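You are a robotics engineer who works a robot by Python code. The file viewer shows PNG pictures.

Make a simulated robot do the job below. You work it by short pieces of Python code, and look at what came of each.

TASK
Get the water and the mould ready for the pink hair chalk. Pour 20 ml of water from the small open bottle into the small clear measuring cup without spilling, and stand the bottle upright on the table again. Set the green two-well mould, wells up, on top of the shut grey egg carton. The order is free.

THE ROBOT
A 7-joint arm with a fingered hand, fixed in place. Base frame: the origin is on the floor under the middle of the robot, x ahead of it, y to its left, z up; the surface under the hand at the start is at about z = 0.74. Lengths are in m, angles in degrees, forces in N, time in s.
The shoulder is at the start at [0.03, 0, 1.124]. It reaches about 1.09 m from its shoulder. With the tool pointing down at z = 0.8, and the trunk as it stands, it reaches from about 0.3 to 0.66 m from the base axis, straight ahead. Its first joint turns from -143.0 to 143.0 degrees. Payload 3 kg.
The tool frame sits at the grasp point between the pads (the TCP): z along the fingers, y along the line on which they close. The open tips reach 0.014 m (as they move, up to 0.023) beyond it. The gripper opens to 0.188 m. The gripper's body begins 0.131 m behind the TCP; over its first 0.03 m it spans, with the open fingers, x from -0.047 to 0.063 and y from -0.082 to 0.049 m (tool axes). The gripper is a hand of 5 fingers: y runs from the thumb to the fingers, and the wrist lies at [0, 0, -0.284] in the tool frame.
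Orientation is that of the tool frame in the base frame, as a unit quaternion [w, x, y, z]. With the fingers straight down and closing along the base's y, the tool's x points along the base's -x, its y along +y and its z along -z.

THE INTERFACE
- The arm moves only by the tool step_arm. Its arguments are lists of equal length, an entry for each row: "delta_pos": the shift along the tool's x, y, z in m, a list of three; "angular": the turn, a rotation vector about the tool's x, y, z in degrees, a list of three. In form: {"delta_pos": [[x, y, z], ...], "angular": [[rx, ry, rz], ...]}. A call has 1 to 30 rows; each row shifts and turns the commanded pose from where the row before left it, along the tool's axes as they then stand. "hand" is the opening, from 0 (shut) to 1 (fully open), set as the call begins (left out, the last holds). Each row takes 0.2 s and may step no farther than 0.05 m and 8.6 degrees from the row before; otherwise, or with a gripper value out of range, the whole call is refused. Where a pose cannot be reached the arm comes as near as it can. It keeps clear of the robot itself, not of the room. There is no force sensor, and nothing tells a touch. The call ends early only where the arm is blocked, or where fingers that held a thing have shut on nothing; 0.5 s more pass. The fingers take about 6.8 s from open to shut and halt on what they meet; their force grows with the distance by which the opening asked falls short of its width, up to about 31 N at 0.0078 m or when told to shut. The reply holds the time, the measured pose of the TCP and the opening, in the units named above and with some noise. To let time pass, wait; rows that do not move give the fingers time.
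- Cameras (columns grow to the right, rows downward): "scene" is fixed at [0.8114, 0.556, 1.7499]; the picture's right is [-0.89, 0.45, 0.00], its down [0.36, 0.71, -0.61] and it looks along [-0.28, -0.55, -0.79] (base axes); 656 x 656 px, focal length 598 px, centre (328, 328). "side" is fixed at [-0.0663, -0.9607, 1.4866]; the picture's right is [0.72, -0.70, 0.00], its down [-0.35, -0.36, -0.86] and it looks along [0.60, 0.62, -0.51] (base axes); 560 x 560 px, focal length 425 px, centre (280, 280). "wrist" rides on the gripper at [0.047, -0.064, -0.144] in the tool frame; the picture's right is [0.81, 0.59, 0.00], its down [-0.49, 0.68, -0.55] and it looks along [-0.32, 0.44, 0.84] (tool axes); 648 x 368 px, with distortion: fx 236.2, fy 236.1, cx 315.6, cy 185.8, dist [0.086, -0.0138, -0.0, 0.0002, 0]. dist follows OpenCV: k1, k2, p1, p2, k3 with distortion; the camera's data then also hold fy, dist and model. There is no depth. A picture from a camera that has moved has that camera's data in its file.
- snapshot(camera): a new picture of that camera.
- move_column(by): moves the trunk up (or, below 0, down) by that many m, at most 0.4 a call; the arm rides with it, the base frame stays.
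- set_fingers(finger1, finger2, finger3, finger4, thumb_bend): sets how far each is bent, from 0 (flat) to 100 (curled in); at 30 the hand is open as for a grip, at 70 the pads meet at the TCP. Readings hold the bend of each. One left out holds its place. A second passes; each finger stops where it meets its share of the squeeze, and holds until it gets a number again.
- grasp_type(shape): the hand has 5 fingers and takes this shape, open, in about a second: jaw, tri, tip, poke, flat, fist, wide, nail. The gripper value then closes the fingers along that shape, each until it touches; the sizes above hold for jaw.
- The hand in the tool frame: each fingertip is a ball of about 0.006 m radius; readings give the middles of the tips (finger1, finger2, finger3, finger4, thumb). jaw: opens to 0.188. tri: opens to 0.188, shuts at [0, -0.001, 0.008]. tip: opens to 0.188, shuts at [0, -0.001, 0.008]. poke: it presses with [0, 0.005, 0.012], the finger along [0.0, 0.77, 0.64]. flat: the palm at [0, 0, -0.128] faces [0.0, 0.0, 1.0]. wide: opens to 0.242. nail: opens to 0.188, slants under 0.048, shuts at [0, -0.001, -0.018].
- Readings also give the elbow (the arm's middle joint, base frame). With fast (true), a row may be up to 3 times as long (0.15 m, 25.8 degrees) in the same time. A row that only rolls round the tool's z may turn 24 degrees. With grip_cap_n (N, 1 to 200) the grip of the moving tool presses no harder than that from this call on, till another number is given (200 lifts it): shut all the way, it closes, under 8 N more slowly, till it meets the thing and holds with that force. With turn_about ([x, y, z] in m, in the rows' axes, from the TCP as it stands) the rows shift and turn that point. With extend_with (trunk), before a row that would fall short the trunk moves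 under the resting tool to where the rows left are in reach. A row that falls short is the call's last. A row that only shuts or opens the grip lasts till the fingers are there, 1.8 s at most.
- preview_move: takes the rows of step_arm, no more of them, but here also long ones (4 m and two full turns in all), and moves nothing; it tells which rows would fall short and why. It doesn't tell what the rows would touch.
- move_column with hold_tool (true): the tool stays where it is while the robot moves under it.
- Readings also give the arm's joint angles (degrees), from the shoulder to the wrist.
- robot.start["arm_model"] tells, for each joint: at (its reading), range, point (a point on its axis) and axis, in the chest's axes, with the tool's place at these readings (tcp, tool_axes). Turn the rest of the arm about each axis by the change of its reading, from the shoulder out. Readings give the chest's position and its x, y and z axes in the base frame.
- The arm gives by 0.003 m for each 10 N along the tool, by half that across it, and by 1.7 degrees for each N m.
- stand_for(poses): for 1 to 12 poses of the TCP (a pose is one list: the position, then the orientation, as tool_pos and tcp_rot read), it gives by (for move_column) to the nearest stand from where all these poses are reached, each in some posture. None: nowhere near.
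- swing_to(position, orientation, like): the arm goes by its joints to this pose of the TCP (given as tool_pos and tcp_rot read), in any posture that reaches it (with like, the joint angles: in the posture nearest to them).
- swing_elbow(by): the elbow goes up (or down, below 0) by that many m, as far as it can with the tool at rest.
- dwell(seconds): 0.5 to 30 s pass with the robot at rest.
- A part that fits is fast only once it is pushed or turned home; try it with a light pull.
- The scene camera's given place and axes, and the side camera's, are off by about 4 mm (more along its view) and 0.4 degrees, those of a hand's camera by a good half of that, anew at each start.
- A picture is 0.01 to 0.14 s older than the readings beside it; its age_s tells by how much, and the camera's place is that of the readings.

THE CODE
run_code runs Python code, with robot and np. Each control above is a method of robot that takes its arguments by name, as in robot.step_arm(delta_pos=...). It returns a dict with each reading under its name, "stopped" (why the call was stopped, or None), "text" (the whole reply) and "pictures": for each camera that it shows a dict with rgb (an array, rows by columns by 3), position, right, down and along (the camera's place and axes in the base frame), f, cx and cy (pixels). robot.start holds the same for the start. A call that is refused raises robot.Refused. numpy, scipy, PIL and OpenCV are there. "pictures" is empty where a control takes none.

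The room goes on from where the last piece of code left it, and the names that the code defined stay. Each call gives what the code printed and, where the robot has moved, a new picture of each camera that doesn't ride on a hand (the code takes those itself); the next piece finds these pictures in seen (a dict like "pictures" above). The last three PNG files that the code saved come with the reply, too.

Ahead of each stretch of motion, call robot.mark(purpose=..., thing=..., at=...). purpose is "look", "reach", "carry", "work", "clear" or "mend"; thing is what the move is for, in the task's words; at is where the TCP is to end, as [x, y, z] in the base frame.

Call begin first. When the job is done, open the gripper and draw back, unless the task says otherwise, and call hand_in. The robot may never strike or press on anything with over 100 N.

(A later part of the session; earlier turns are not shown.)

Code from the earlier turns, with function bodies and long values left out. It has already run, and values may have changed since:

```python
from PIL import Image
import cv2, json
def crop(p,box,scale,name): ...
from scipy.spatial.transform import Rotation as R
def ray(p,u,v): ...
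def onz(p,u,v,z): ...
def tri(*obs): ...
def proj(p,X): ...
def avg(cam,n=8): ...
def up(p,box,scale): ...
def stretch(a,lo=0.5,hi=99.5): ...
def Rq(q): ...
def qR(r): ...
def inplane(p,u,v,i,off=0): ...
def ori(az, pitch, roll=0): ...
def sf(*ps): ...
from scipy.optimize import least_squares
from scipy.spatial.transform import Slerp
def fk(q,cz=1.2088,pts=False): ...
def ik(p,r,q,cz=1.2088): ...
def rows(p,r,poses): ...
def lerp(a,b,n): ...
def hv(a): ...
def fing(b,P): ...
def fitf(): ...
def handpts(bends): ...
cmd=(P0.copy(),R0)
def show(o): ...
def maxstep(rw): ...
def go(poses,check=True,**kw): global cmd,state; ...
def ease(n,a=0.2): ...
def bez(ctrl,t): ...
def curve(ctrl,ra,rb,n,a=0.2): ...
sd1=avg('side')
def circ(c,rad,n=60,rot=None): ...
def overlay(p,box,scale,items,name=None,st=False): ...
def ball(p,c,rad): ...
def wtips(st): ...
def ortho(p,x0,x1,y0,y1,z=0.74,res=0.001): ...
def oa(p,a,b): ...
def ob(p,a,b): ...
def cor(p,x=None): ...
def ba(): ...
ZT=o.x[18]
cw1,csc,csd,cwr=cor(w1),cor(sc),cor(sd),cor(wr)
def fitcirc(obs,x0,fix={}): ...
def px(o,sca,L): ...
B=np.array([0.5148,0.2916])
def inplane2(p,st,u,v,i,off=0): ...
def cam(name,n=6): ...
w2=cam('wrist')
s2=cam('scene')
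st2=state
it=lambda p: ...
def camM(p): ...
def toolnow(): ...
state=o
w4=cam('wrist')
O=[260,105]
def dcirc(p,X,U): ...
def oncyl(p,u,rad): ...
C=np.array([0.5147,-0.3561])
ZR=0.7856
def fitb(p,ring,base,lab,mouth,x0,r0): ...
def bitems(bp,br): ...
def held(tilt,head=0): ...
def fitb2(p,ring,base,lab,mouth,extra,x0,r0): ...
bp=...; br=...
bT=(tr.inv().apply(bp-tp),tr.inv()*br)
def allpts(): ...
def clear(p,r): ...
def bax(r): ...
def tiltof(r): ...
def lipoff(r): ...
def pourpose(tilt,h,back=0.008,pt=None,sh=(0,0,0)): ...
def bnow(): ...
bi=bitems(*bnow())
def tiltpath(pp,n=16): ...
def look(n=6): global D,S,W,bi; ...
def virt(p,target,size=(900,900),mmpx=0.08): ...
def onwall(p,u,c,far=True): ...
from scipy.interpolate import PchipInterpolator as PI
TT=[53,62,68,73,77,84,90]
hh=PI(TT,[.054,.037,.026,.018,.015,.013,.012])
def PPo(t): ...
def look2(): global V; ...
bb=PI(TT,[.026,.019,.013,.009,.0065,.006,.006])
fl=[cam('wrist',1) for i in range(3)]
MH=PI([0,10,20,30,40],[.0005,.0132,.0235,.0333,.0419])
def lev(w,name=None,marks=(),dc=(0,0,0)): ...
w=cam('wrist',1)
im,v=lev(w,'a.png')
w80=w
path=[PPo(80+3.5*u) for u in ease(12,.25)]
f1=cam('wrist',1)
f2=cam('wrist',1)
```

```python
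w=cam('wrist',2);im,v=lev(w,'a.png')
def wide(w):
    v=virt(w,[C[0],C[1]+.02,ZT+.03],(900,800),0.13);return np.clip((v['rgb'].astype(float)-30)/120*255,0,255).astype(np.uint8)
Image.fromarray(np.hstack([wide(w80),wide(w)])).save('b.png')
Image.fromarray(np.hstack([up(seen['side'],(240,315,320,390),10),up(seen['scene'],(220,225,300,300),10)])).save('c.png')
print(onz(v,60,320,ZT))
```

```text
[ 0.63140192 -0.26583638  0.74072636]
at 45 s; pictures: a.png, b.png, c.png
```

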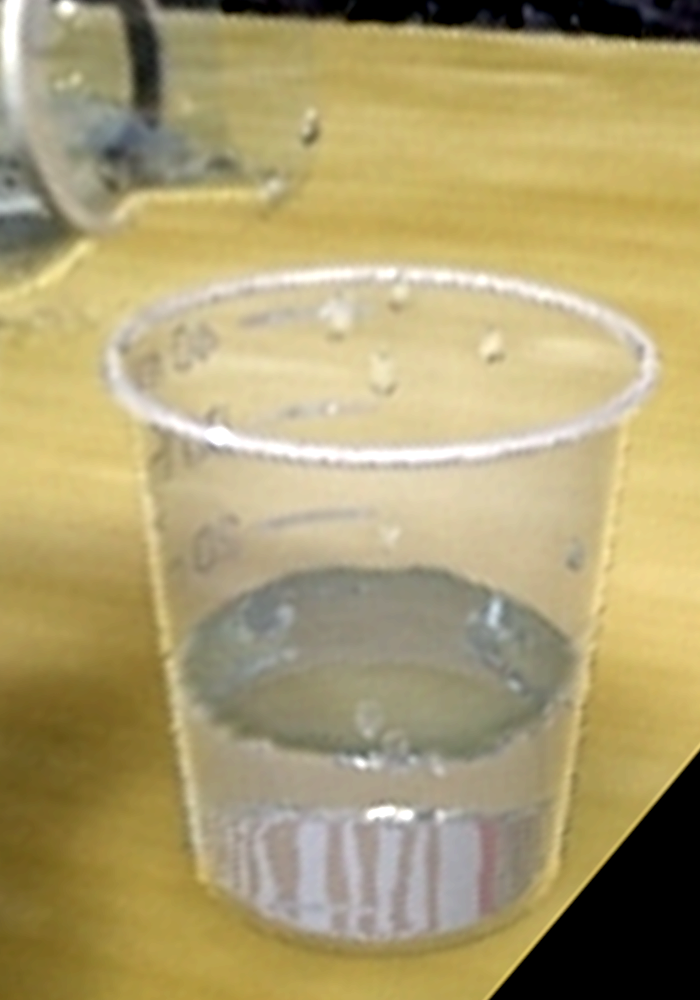

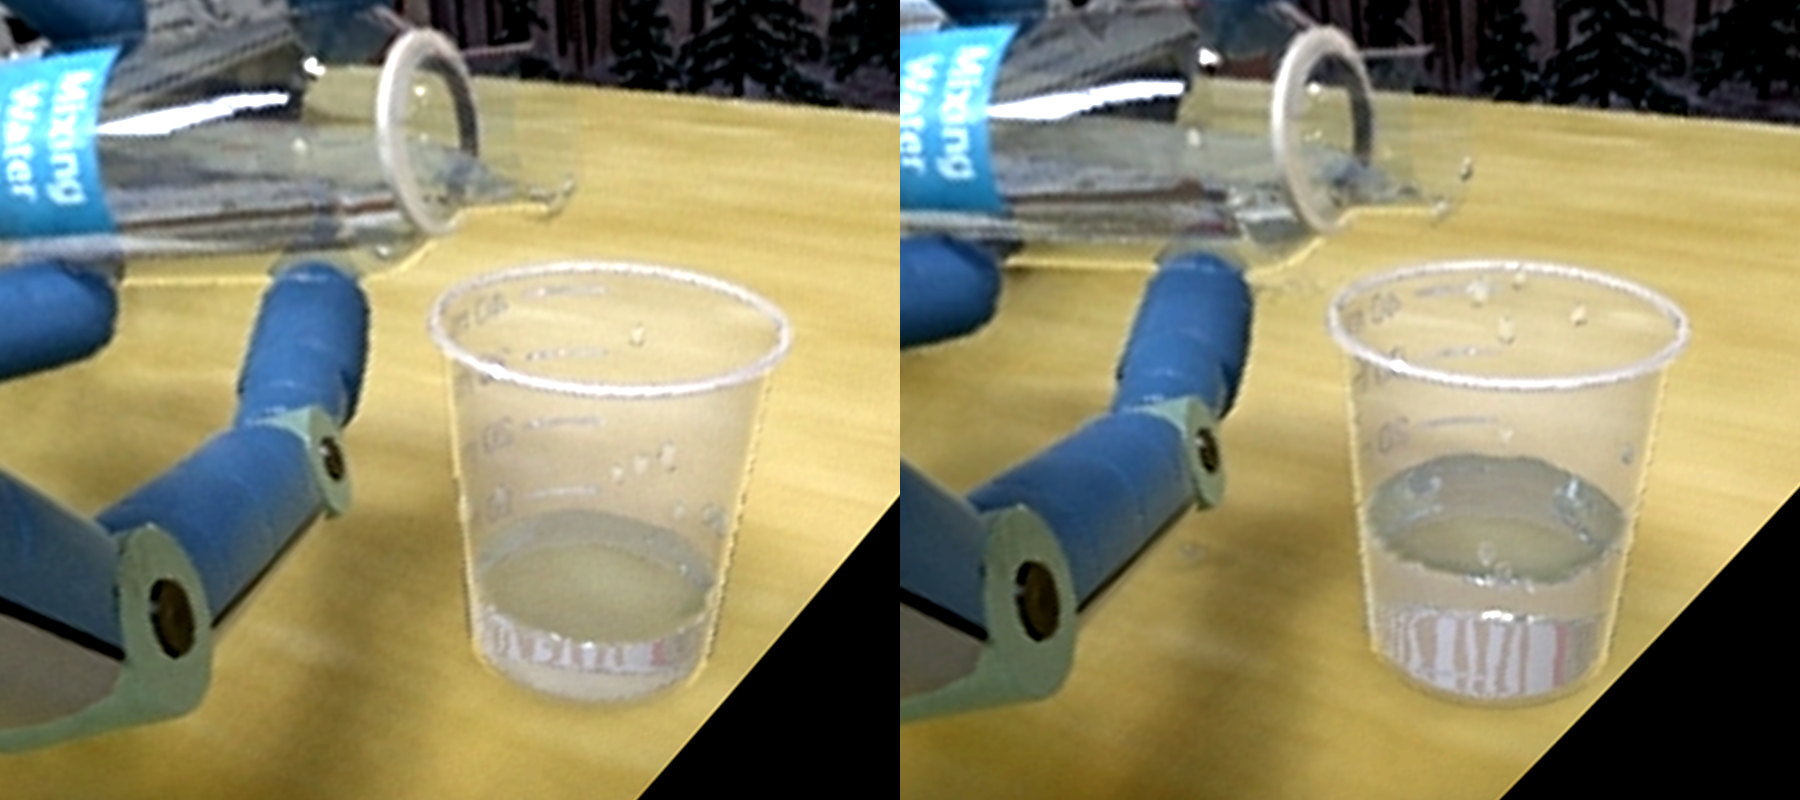

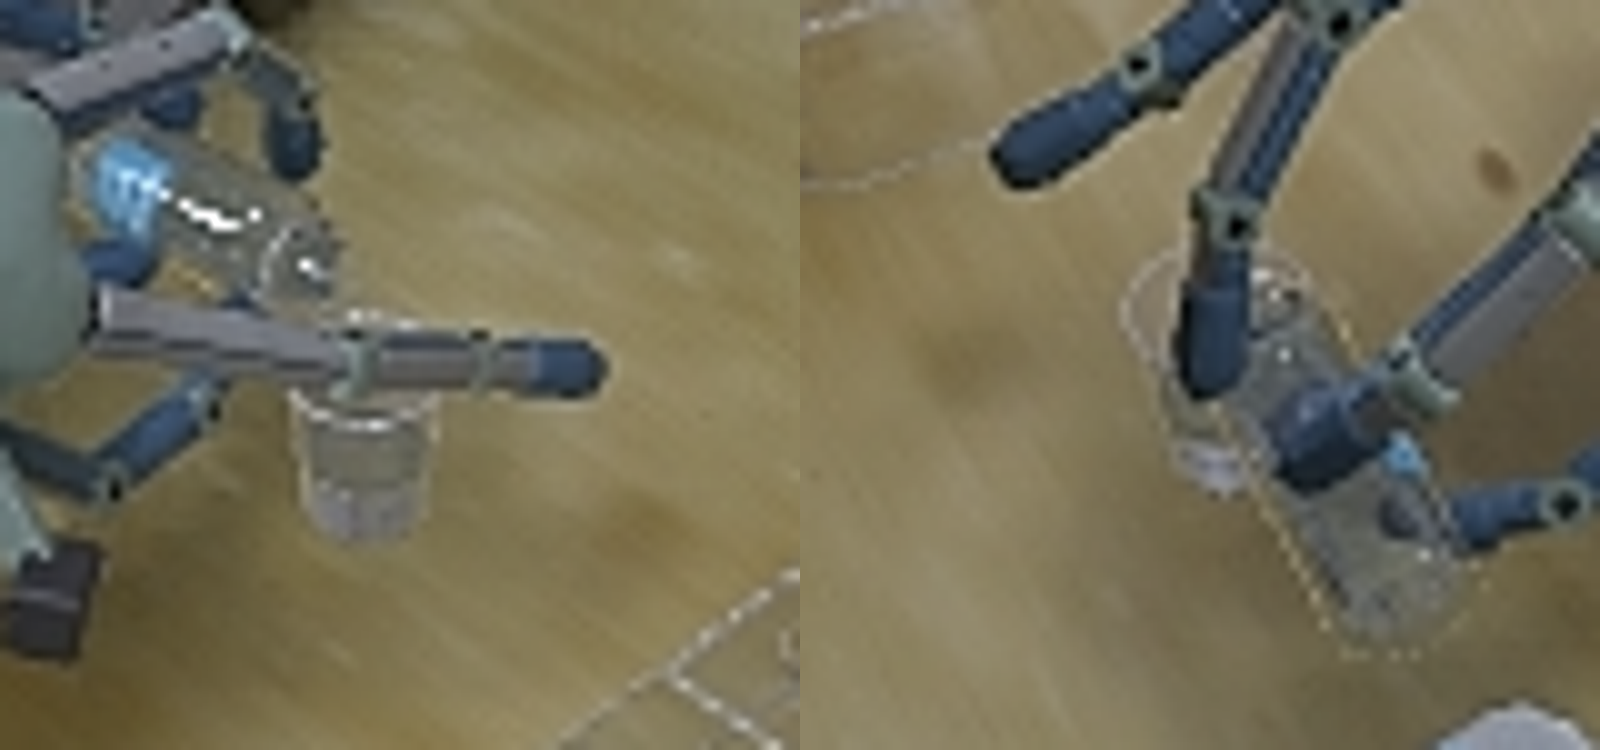

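```python
w835=w
def PP2(t):return pourpose(t,float(np.interp(t,[83.5,85],[float(hh(83.5)),.0112])),float(bb(t)))
path=[PP2(83.5+2*u) for u in ease(12,.25)]
print(np.min([clear(*p) for p in path],0))
o=go(path);tilt=85.5
f1=cam('wrist',1)
o=robot.dwell(seconds=3)
f2=cam('wrist',1)
Image.fromarray(np.hstack([lev(f1)[0],lev(f2)[0]])).save('a.png')
```

```text
[ 8.6  4.7 23.8 20.1]
{'stopped': None, 'time': 47.2, 'tool_pos': [0.5155, -0.3061, 0.8028], 'tcp_rot': [0.498, -0.071, 0.862, 0.064], 'opening': 0.0812, 'bend': [64.0, 57.0, 57.0, 64.0, 34.0], 'fingertips': [[0.0201, -0.0059, 0.0089], [0.0208, 0.0283, 0.0083], [-0.0214, 0.0285, 0.0092], [-0.0204, -0.0056, 0.0094], [0.0, -0.0995, 0.0077]], 'joint angles': [82.1, 31.3, -14.8, 19.2, -69.9, -18.2, -77.6], 'chest position': [-0.0002, -0.0006, 1.2087]}
err mm [0.4 2.4 0.1] deg [-0.1  -0.3   0.13]
at 51 s; pictures: scene, side, a.png
```

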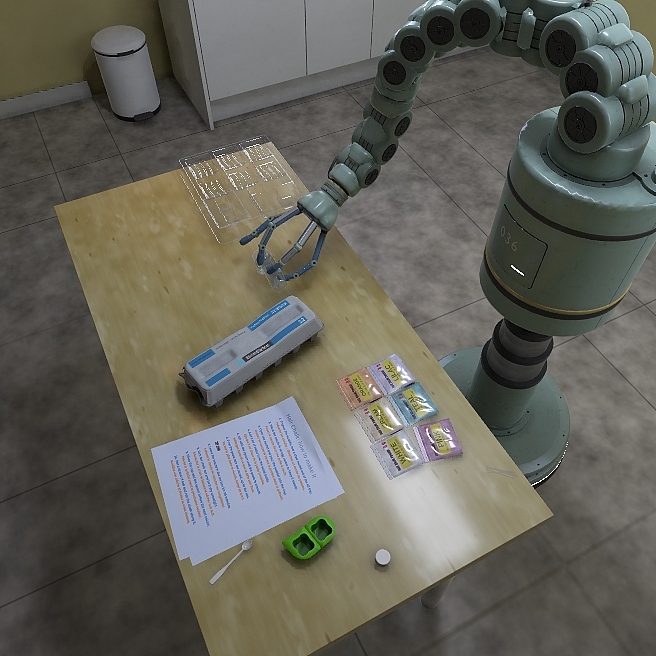

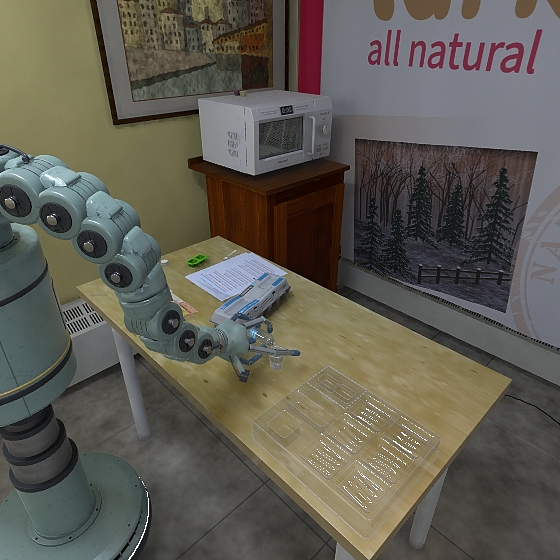

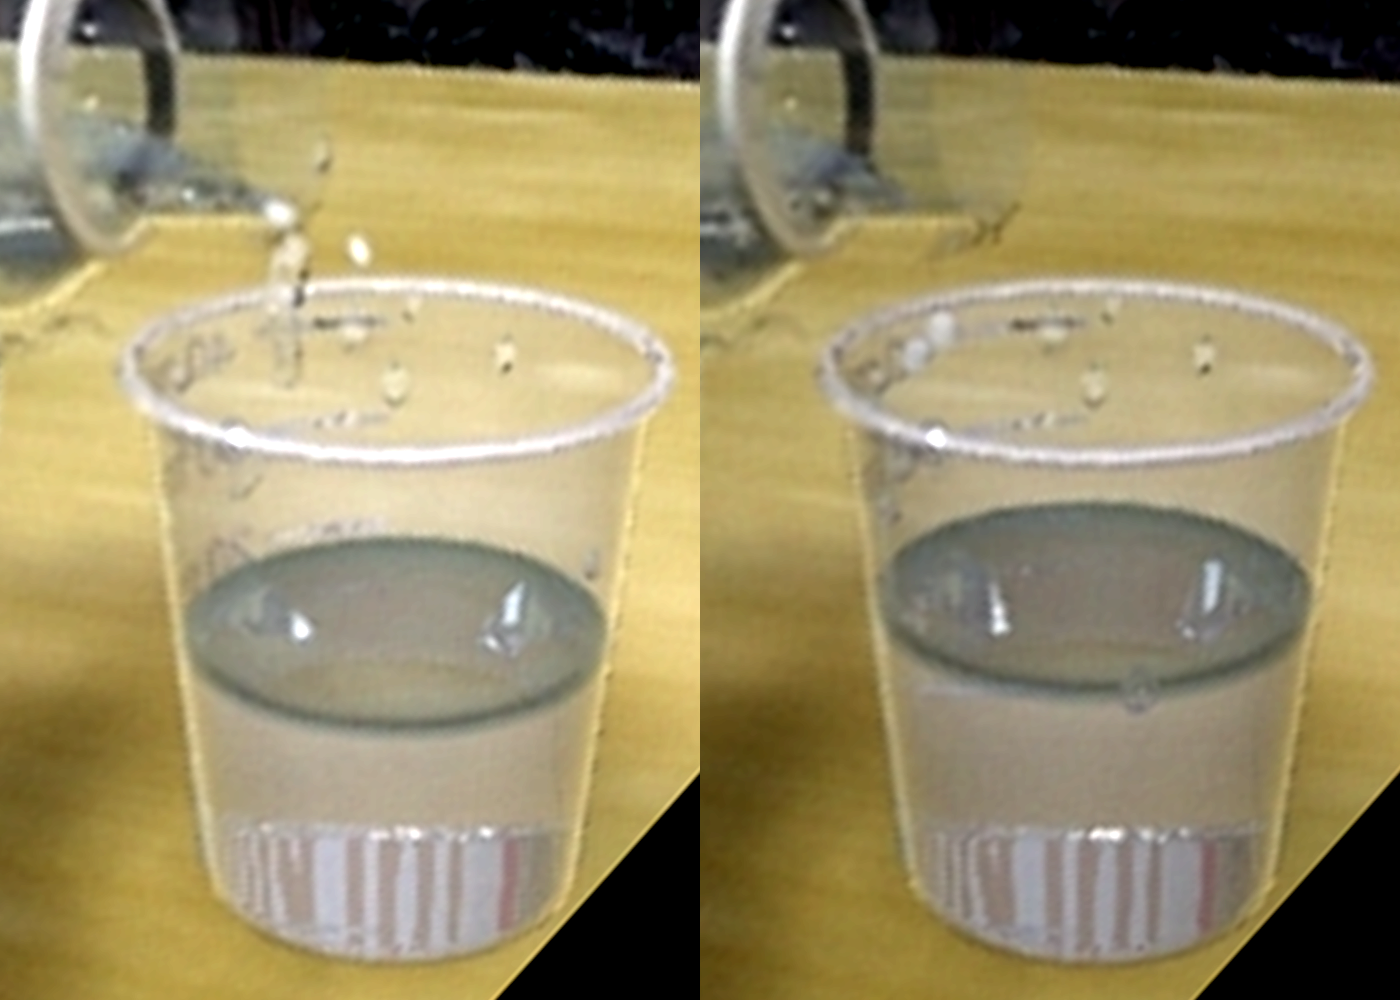

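```python
path=[(PP2 if t>83.5 else PPo)(t) for t in 85.5-10.5*ease(5,.3)]
o=go(path,check=False);tilt=75
w=cam('wrist',6);wend=w
im,v=lev(w,'a.png')
Image.fromarray(wide(w)).save('b.png')
```

```text
{'stopped': None, 'time': 53.5, 'tool_pos': [0.5104, -0.3057, 0.7998], 'tcp_rot': [0.498, -0.161, 0.852, 0.011], 'opening': 0.0812, 'bend': [64.0, 57.0, 57.0, 64.0, 34.0], 'fingertips': [[0.0201, -0.0059, 0.0089], [0.0208, 0.0283, 0.0083], [-0.0214, 0.0285, 0.0092], [-0.0204, -0.0056, 0.0094], [0.0, -0.0995, 0.0077]], 'joint angles': [84.2, 31.5, -16.1, 19.2, -69.4, -18.0, -90.0], 'chest position': [-0.0002, -0.0005, 1.2087]}
err mm [ 0.3  1.2 -0.2] deg [ 0.03  0.26 -0.08]
at 54 s; pictures: scene, side, a.png, b.png
```

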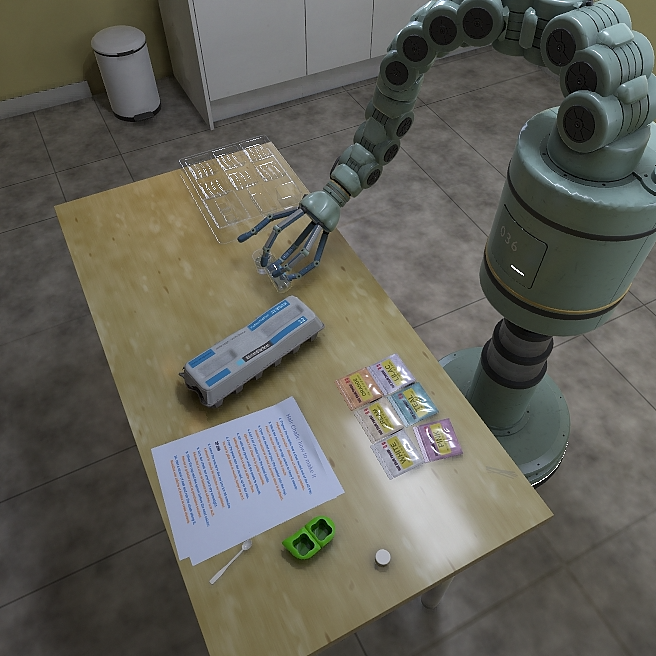

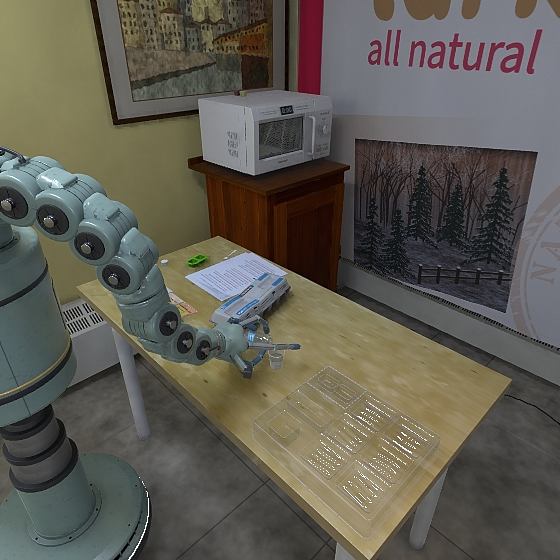

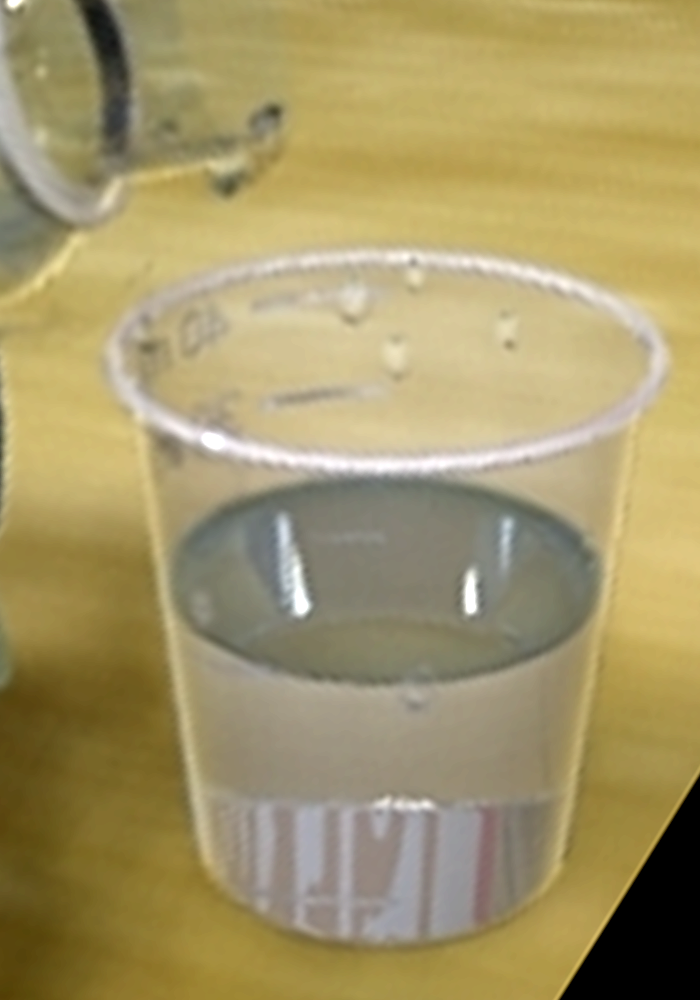

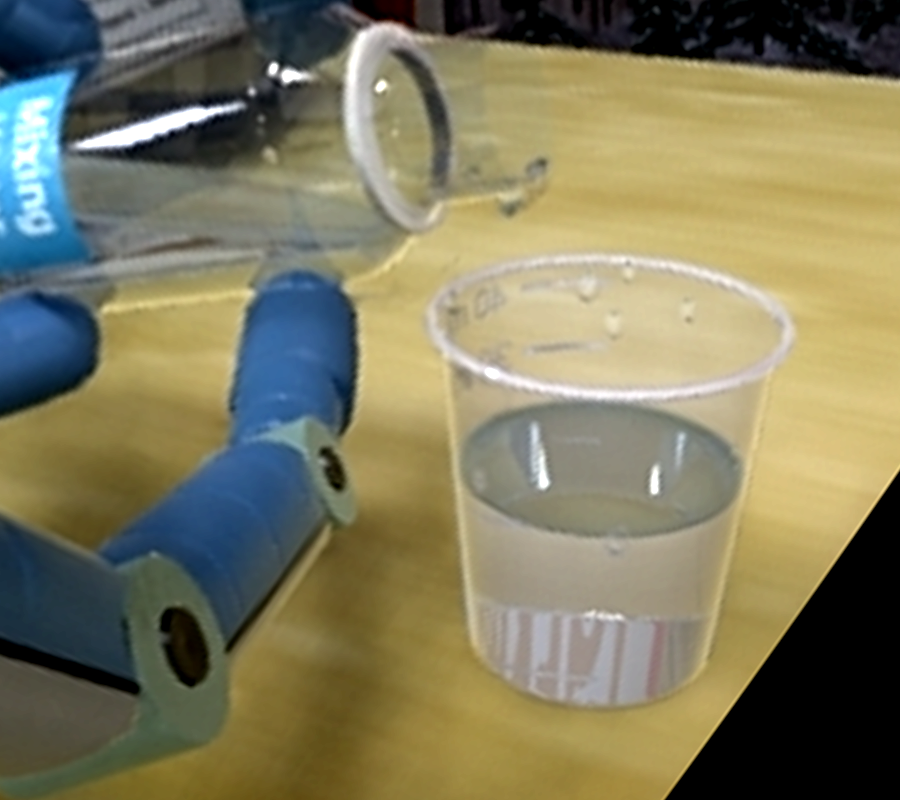

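```python
rimE=np.array([(114,360),(160,300),(270,264),(390,255),(520,270),(620,310),(662,365),(610,428),(500,458),(390,465),(213,438),(140,400)],float)
f=fitcirc([(v,rimE)],[*C,ZR,.0209],{3:.0209});cE=f[0][:3];print(f,[onwall(v,(380,y),cE) for y in(293,391,477)],onwall(v,(385,686),cE,False))
M0=np.array([0.686,0.25,0.755])
vs=[virt(p,M0,(800,600),0.16) for p in (csc,cw1,cor(sd1),D)]
Image.fromarray(np.vstack([np.hstack([vs[0]['rgb'],vs[1]['rgb']]),np.hstack([virt(w2,M0,(800,600),0.16)['rgb'],vs[3]['rgb']])])).save('a.png')
for cz in (1.2088,1.15,1.1,1.05):
    print(cz,[(pt,round(ik(np.array([0.686,0.25,0.762]),ori(21,pt,60),np.array([-20,33,0,2,0,20,-120.]),cz)[1],2)) for pt in(76,78,80,82,84,86)])
print([(pt,sf(([0.686,0.25,0.762],ori(21,pt,60)))) for pt in(76,78,80,82)],[(pt,sf(([0.668,0.247,0.762],ori(21,pt,60)))) for pt in(78,80,82,84,86)])
```

```text
(array([ 0.5158, -0.3568,  0.7859,  0.0209]), 1.79) [np.float64(41.9), np.float64(33.1), np.float64(25.1)] 25.7
1.2088 [(76, np.float64(0.0)), (78, np.float64(0.62)), (80, np.float64(1.31)), (82, np.float64(2.01)), (84, np.float64(2.72)), (86, np.float64(3.44))]
1.15 [(76, np.float64(0.0)), (78, np.float64(0.0)), (80, np.float64(0.16)), (82, np.float64(0.9)), (84, np.float64(1.64)), (86, np.float64(2.39))]
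1.1 [(76, np.float64(0.0)), (78, np.float64(0.0)), (80, np.float64(0.0)), (82, np.float64(0.41)), (84, np.float64(1.17)), (86, np.float64(1.92))]
1.05 [(76, np.float64(0.0)), (78, np.float64(0.0)), (80, np.float64(0.0)), (82, np.float64(0.21)), (84, np.float64(0.97)), (86, np.float64(1.73))]
[(76, 0.0), (78, -0.1), (80, -0.1), (82, None)] [(78, 0.0), (80, 0.0), (82, -0.1), (84, -0.1), (86, None)]
at 54 s; pictures: scene, side, a.png
```

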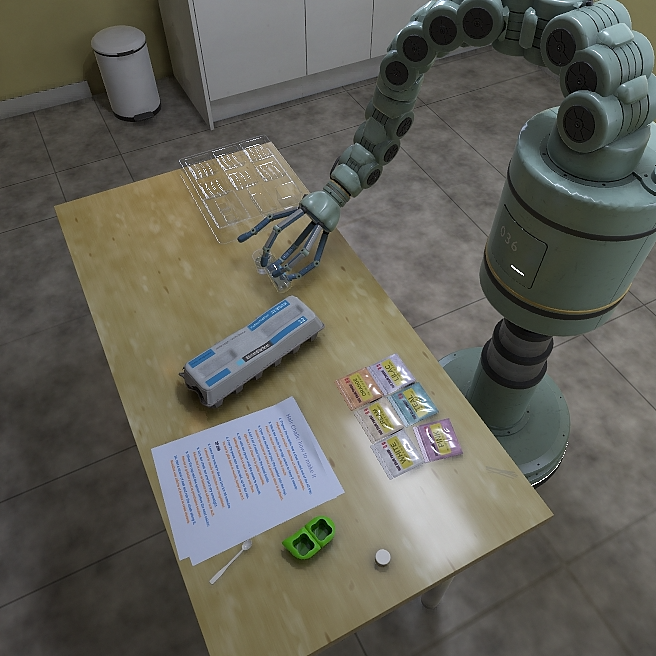

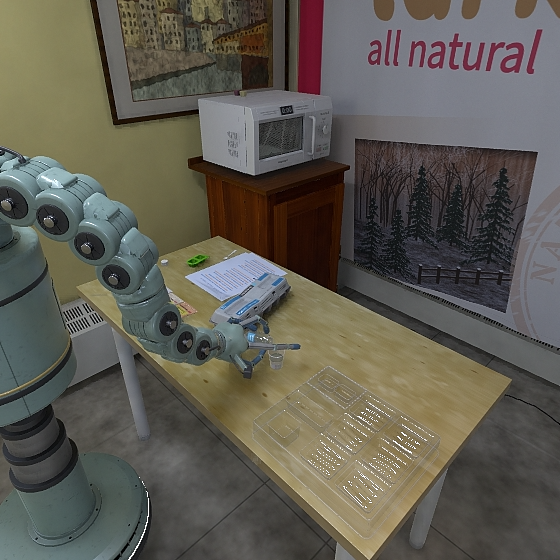

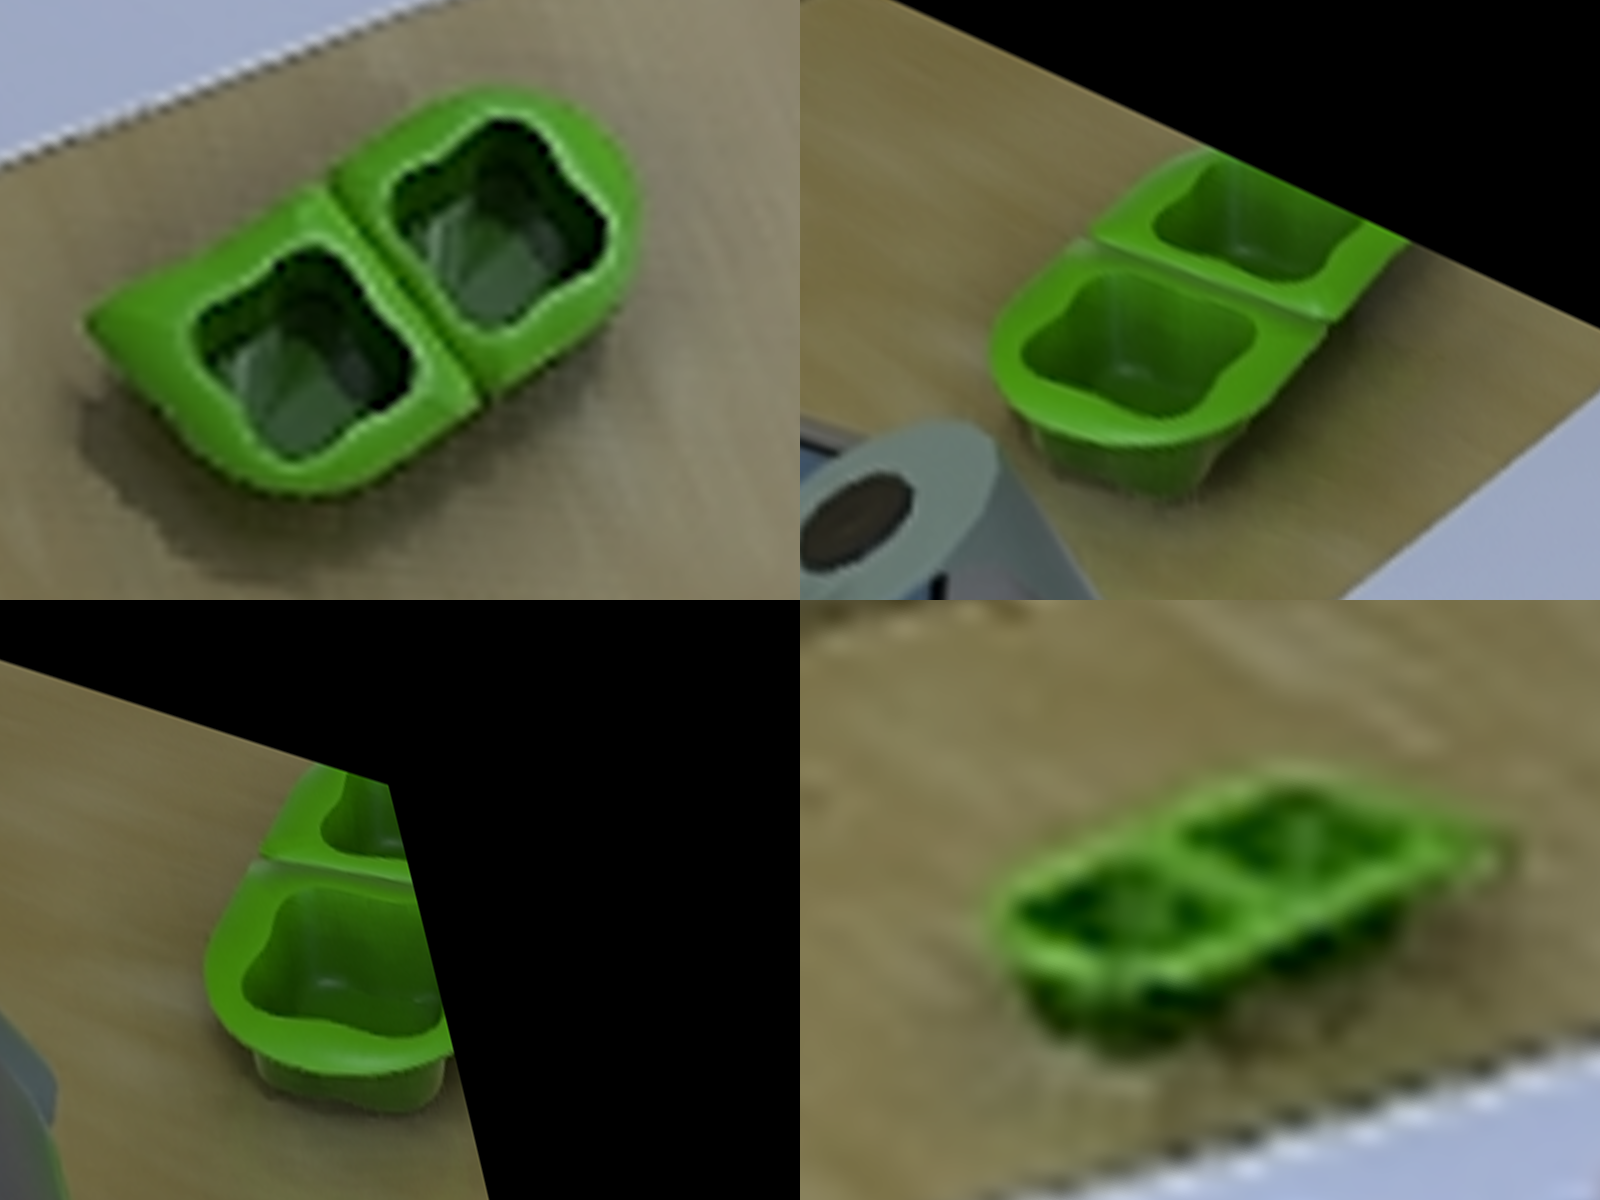

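```python
keys=[cmd,PPo(68),PPo(62),PPo(53),(np.array([0.4975,-0.288,0.85]),ori(13,22,28)),(np.array([0.503,-0.275,0.885]),ori(14,14,0))]
ang=np.r_[0,np.cumsum([np.degrees((a[1].inv()*b[1]).magnitude()) for a,b in zip(keys[:-1],keys[1:])])];ang/=ang[-1]
pi_=PI(ang,[k[0] for k in keys]);sl=Slerp(ang,R.concatenate([k[1] for k in keys]))
path=[(pi_(min(u,1)),sl(min(u,1))) for u in ease(17,.3)]
print(np.min([clear(*p) for p in path],0),maxstep(rows(*cmd,path)));assert np.min([clear(*p) for p in path])>4.5
robot.mark(purpose='carry',thing='small open bottle',at=[float(B[0]),float(B[1]),0.8015])
o=go(path)
look(8);w7=W
Image.fromarray(np.hstack([stretch(up(W,(260,105,390,235),7)),overlay(W,(260,105,390,235),7,bi)])).save('a.png')
crop(W,(0,0,648,368),2,'b.png')
Image.fromarray(np.hstack([overlay(D,(215,275,305,385),9,bi),overlay(S,(225,190,315,300),9,bi)])).save('c.png')
```

```text
[ 6.7  6.  24.3  9.6] (np.float64(0.009133724547805977), np.float64(7.011336655165583))
{'stopped': None, 'time': 58.0, 'tool_pos': [0.504, -0.2731, 0.887], 'tcp_rot': [-0.486, 0.619, -0.487, 0.379], 'opening': 0.0812, 'bend': [64.0, 57.0, 57.0, 63.0, 34.0], 'fingertips': [[0.0201, -0.0059, 0.0089], [0.0208, 0.0283, 0.0083], [-0.0214, 0.0285, 0.0092], [-0.0204, -0.0056, 0.0094], [0.0, -0.0995, 0.0077]], 'joint angles': [108.6, 32.3, -29.5, 18.6, -67.1, -21.9, -171.0], 'chest position': [0.0004, -0.0004, 1.2085]}
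err mm [1.  1.9 2. ] deg [ 0.25 -0.03 -0.2 ]
tilt 0.46 lip-rim centre mm [-13.4  75.5 141.1] clear [58.9 59.  83.4 31. ]
at 58 s; pictures: scene, side, a.png, b.png, c.png
```

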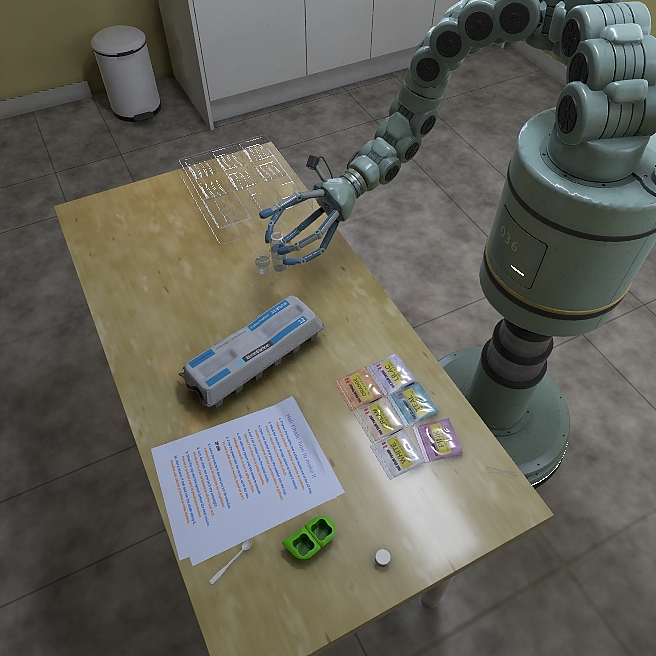

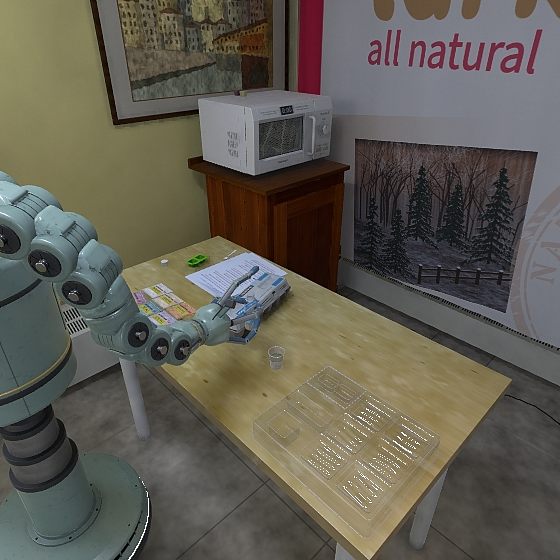

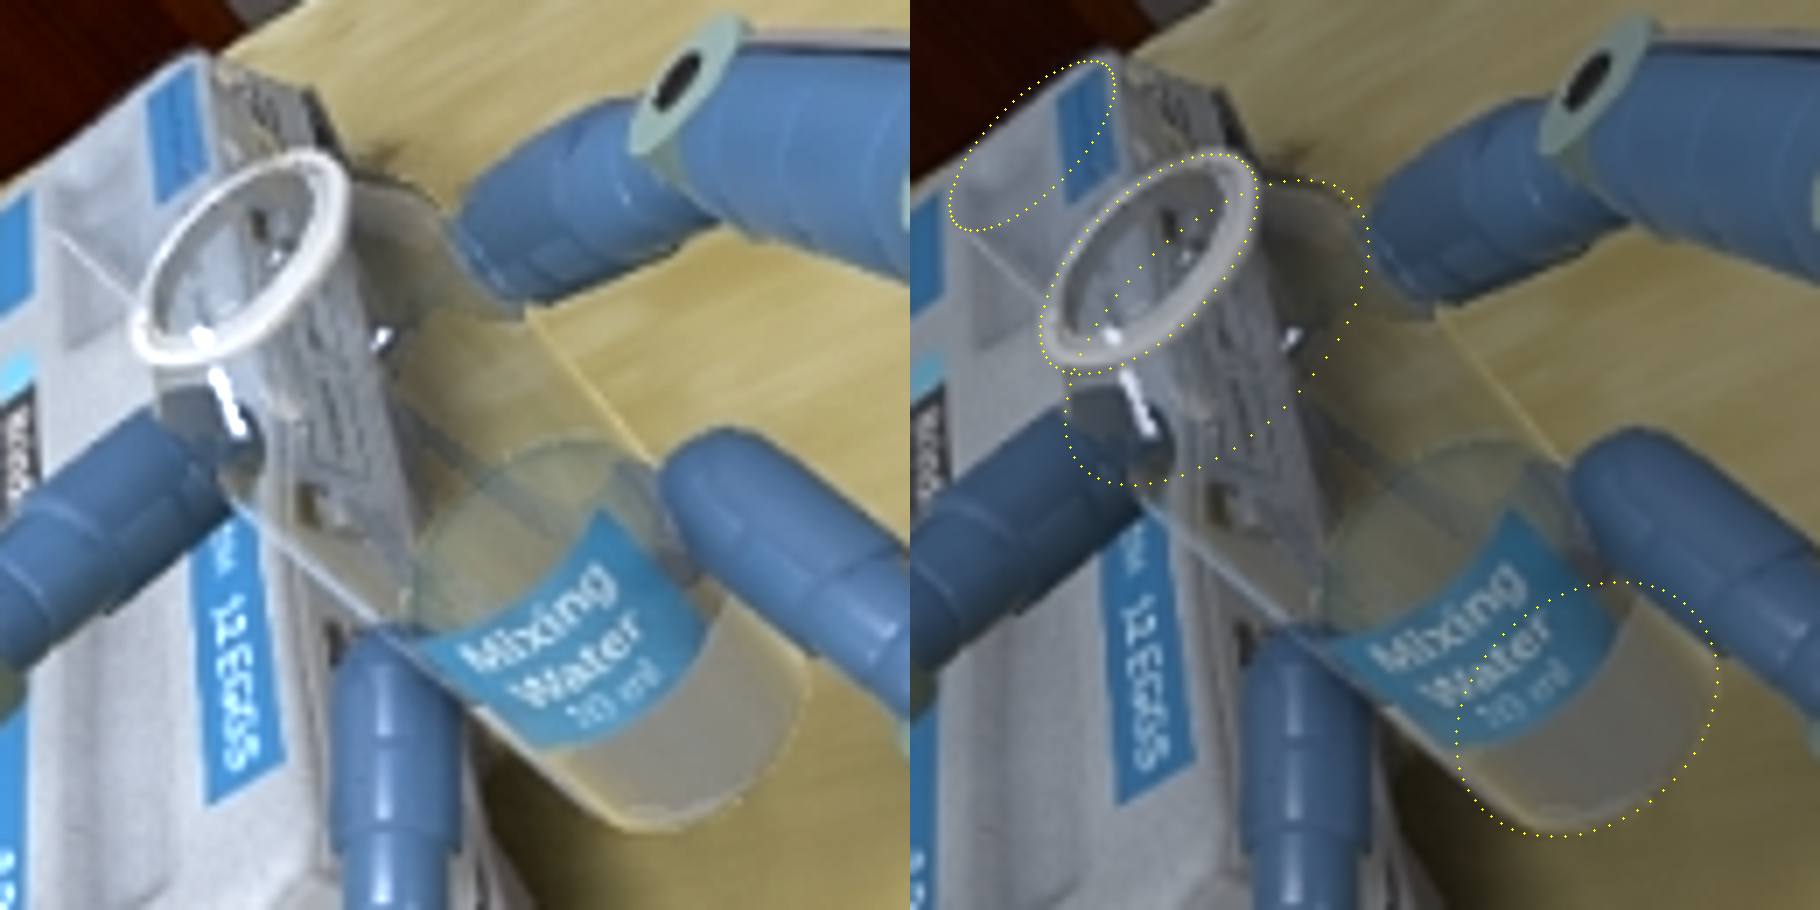

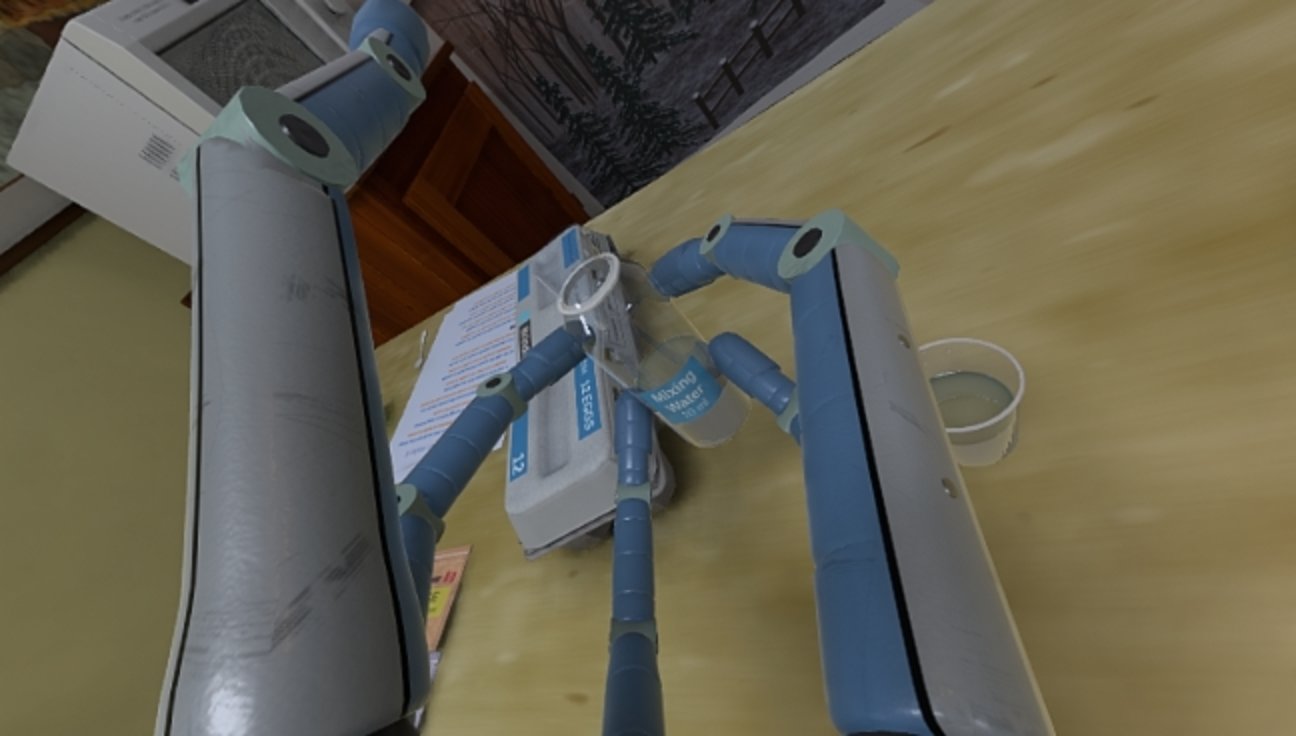

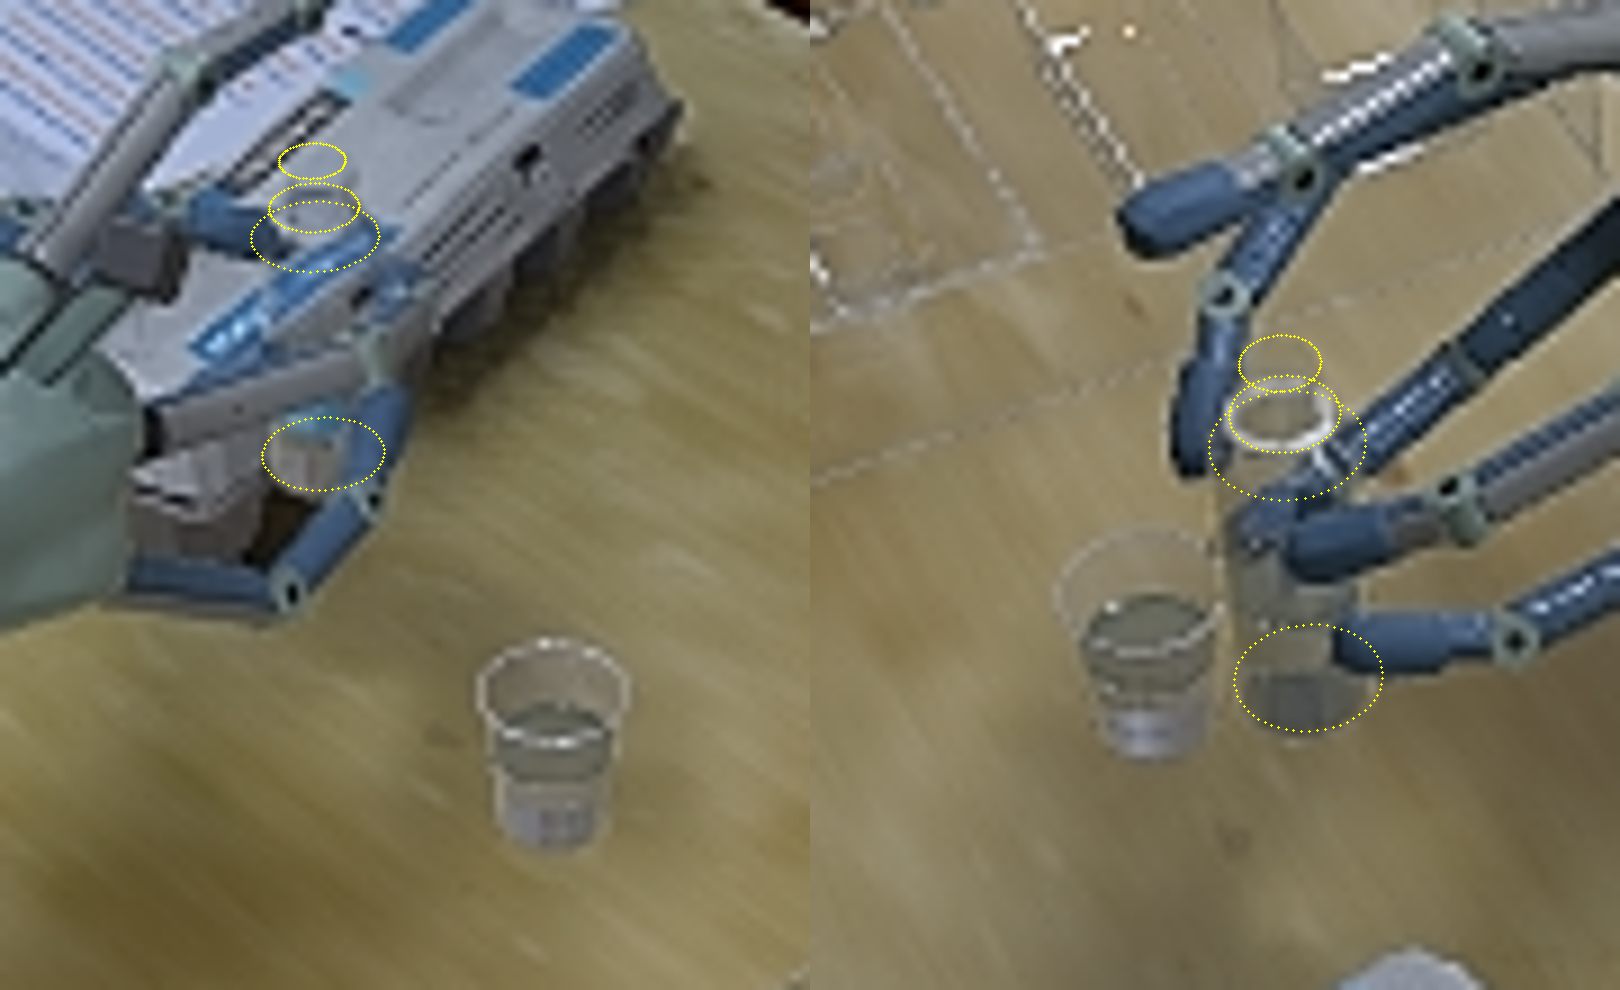

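```python
def blevel(w,U,bp,br):
    o=least_squares(lambda x:dcirc(w,circ(bp+br.apply([0,0,x[0]]),.0159,361),U),[.04],x_scale=.001);return o.x[0],np.sqrt(np.mean(o.fun**2))
h1=blevel(w7,px(O,7,[(414,600),(438,532),(500,463),(575,438),(630,453)]),*bnow())
h0=blevel(w4,px(O,7,np.array([(1186,490),(1372,293),(1290,325),(1218,400)])-[910,0]),bp,br)
print(h0,h1,'ml out',np.pi*.0162**2*(h0[0]-h1[0])*1e6)
def upright(az):
    r=ori(az,14);return R.align_vectors([[0,0,1]],[bax(r)])[0]*r
def backpath(az,n=30):
    r=upright(az);e=np.r_[B,0]-r.apply(bT[0]);e[2]=0.8012
    ctrl=[cmd[0],[0.52,-0.24,0.935],[0.56,-0.05,0.935],[0.53,0.22,0.92],e+[0,0,0.07],e+[0,0,0.012],e]
    path=[];fix=(r*ori(az,14).inv()).as_rotvec()
    for t in ease(n,0.22):
        p=bez(ctrl,t);u=(p[1]-cmd[0][1])/(e[1]-cmd[0][1]);path.append((p,R.from_rotvec(fix*u)*ori(14+(az-14)*u,14)))
    return path
for az in(76,70,64):
    path=backpath(az);X=np.array([cmd[0]]*2+[p[0] for p in path]+[path[-1][0]])
    print(az,robot.preview_move(**rows(*cmd,path))['text'].split('\n')[0],maxstep(rows(*cmd,path)),np.min([clear(*p) for p in path],0),np.linalg.norm(np.diff(X,2,axis=0),axis=1).max()/.04,ik(*path[-1],np.array(st2['joint angles']))[0].round(1))
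print(np.array([p[0] for p in path[-12:]]).round(4))
```

```text
(np.float64(0.06184054082619423), np.float64(0.5488334997233115)) (np.float64(0.03676872920992736), np.float64(0.43112341660070974)) ml out 20.671196611134796
76 every row is in reach (np.float64(0.0428746652091959), np.float64(4.695160678279631)) [58.6 57.5 -1.  29.8] 0.22992888379586823 [  19.4   37.    -7.9   15.1  -83.8  -23.1 -171.2]
70 would fall short: row 10, 12 (row 10: joint 3, 7 at its end (1 is at the shoulder); short by 0.044 m and 4.0 degrees; another posture of the arm reaches the last pose; with extend_with the robot looks for a place from which the rows are in reach) (np.float64(0.04287537878036276), np.float64(4.2406994656786745)) [58.6 57.5 -1.  29.8] 0.229930357580406 [  29.6   37.   -14.6   15.7  -77.4  -21.1 -172. ]
64 would fall short: row 9, 10, 12, 14, 23, 26 (row 9: joint 3, 7 at its end (1 is at the shoulder); short by 0.041 m and 3.0 degrees; another posture of the arm reaches the last pose; with extend_with the robot looks for a place from which the rows are in reach) (np.float64(0.042876484139589464), np.float64(3.786219815066288)) [58.6 57.5 -1.  29.8] 0.22993271883598934 [  37.4   37.   -19.9   16.2  -71.4  -19.5 -172. ]
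[[0.5215 0.2394 0.8658]
 [0.5195 0.2563 0.8557]
 [0.5178 0.2693 0.8454]
 [0.5164 0.2786 0.8354]
 [0.5155 0.2847 0.8258]
 [0.5149 0.2883 0.8173]
 [0.5146 0.2899 0.811 ]
 [0.5145 0.2904 0.8066]
 [0.5144 0.2906 0.8039]
 [0.5144 0.2906 0.8022]
 [0.5144 0.2906 0.8014]
 [0.5144 0.2906 0.8012]]
at 58 s; pictures: scene, side
```

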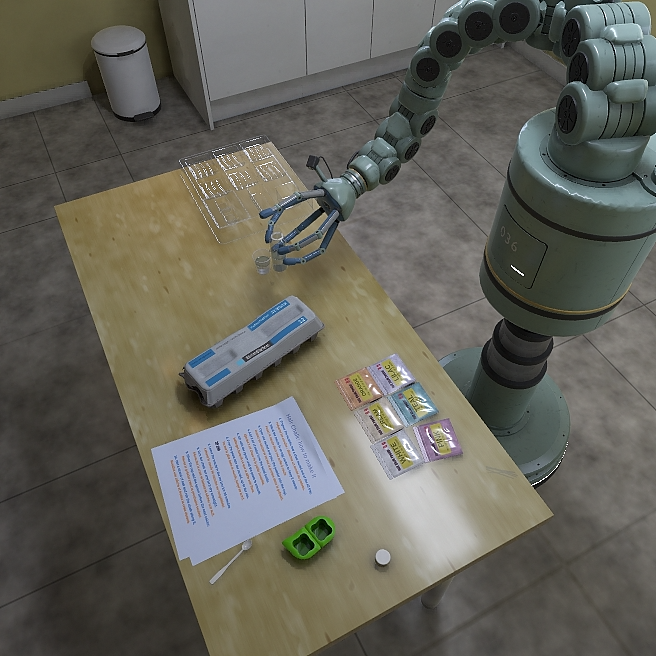

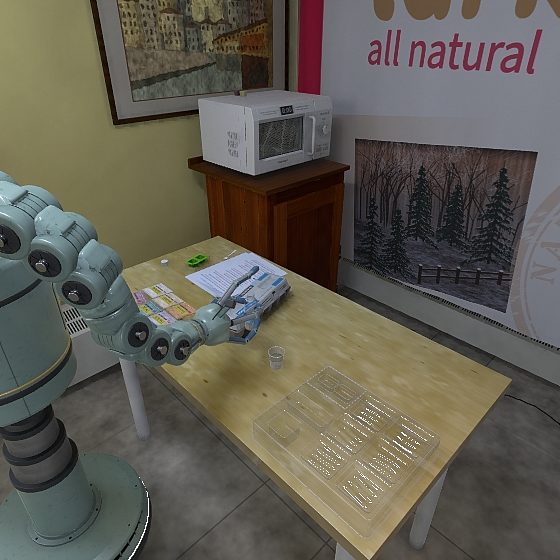

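```python
path=backpath(77)
y0,y1=cmd[0][1],path[-1][0][1]
path=[(p,R.from_rotvec([0,0,np.radians(5)*np.sin(np.pi*(p[1]-y0)/(y1-y0))])*r) for p,r in path]
robot.mark(purpose='carry',thing='small open bottle',at=[float(v) for v in path[-1][0]])
o=go(path)
look(6);w8=W;st8=state
Image.fromarray(np.hstack([stretch(up(w7,(260,105,390,235),7)),stretch(up(W,(260,105,390,235),7))])).save('a.png')
Image.fromarray(np.hstack([up(s2,(365,440,465,540),9),up(S,(365,440,465,540),9)])).save('b.png')
print(bnow()[0])
```

```text
{'stopped': None, 'time': 64.2, 'tool_pos': [0.5165, 0.2923, 0.8027], 'tcp_rot': [-0.612, 0.783, -0.088, 0.07], 'opening': 0.0812, 'bend': [64.0, 58.0, 57.0, 63.0, 34.0], 'fingertips': [[0.0201, -0.0059, 0.0089], [0.0208, 0.0283, 0.0083], [-0.0214, 0.0285, 0.0092], [-0.0204, -0.0056, 0.0094], [0.0, -0.0995, 0.0077]], 'joint angles': [24.4, 37.7, -10.6, 13.9, -86.6, -22.2, -167.8], 'chest position': [0.0, -0.0003, 1.2085]}
err mm [1.9 1.7 1.5] deg [ 0.01 -0.03  0.09]
tilt 0.17 lip-rim centre mm [ -4.4 642.5  58.1] clear [471.4 437.2   0.5 206.1]
[0.51686903 0.2925033  0.74124343]
at 64 s; pictures: scene, side, a.png, b.png
```

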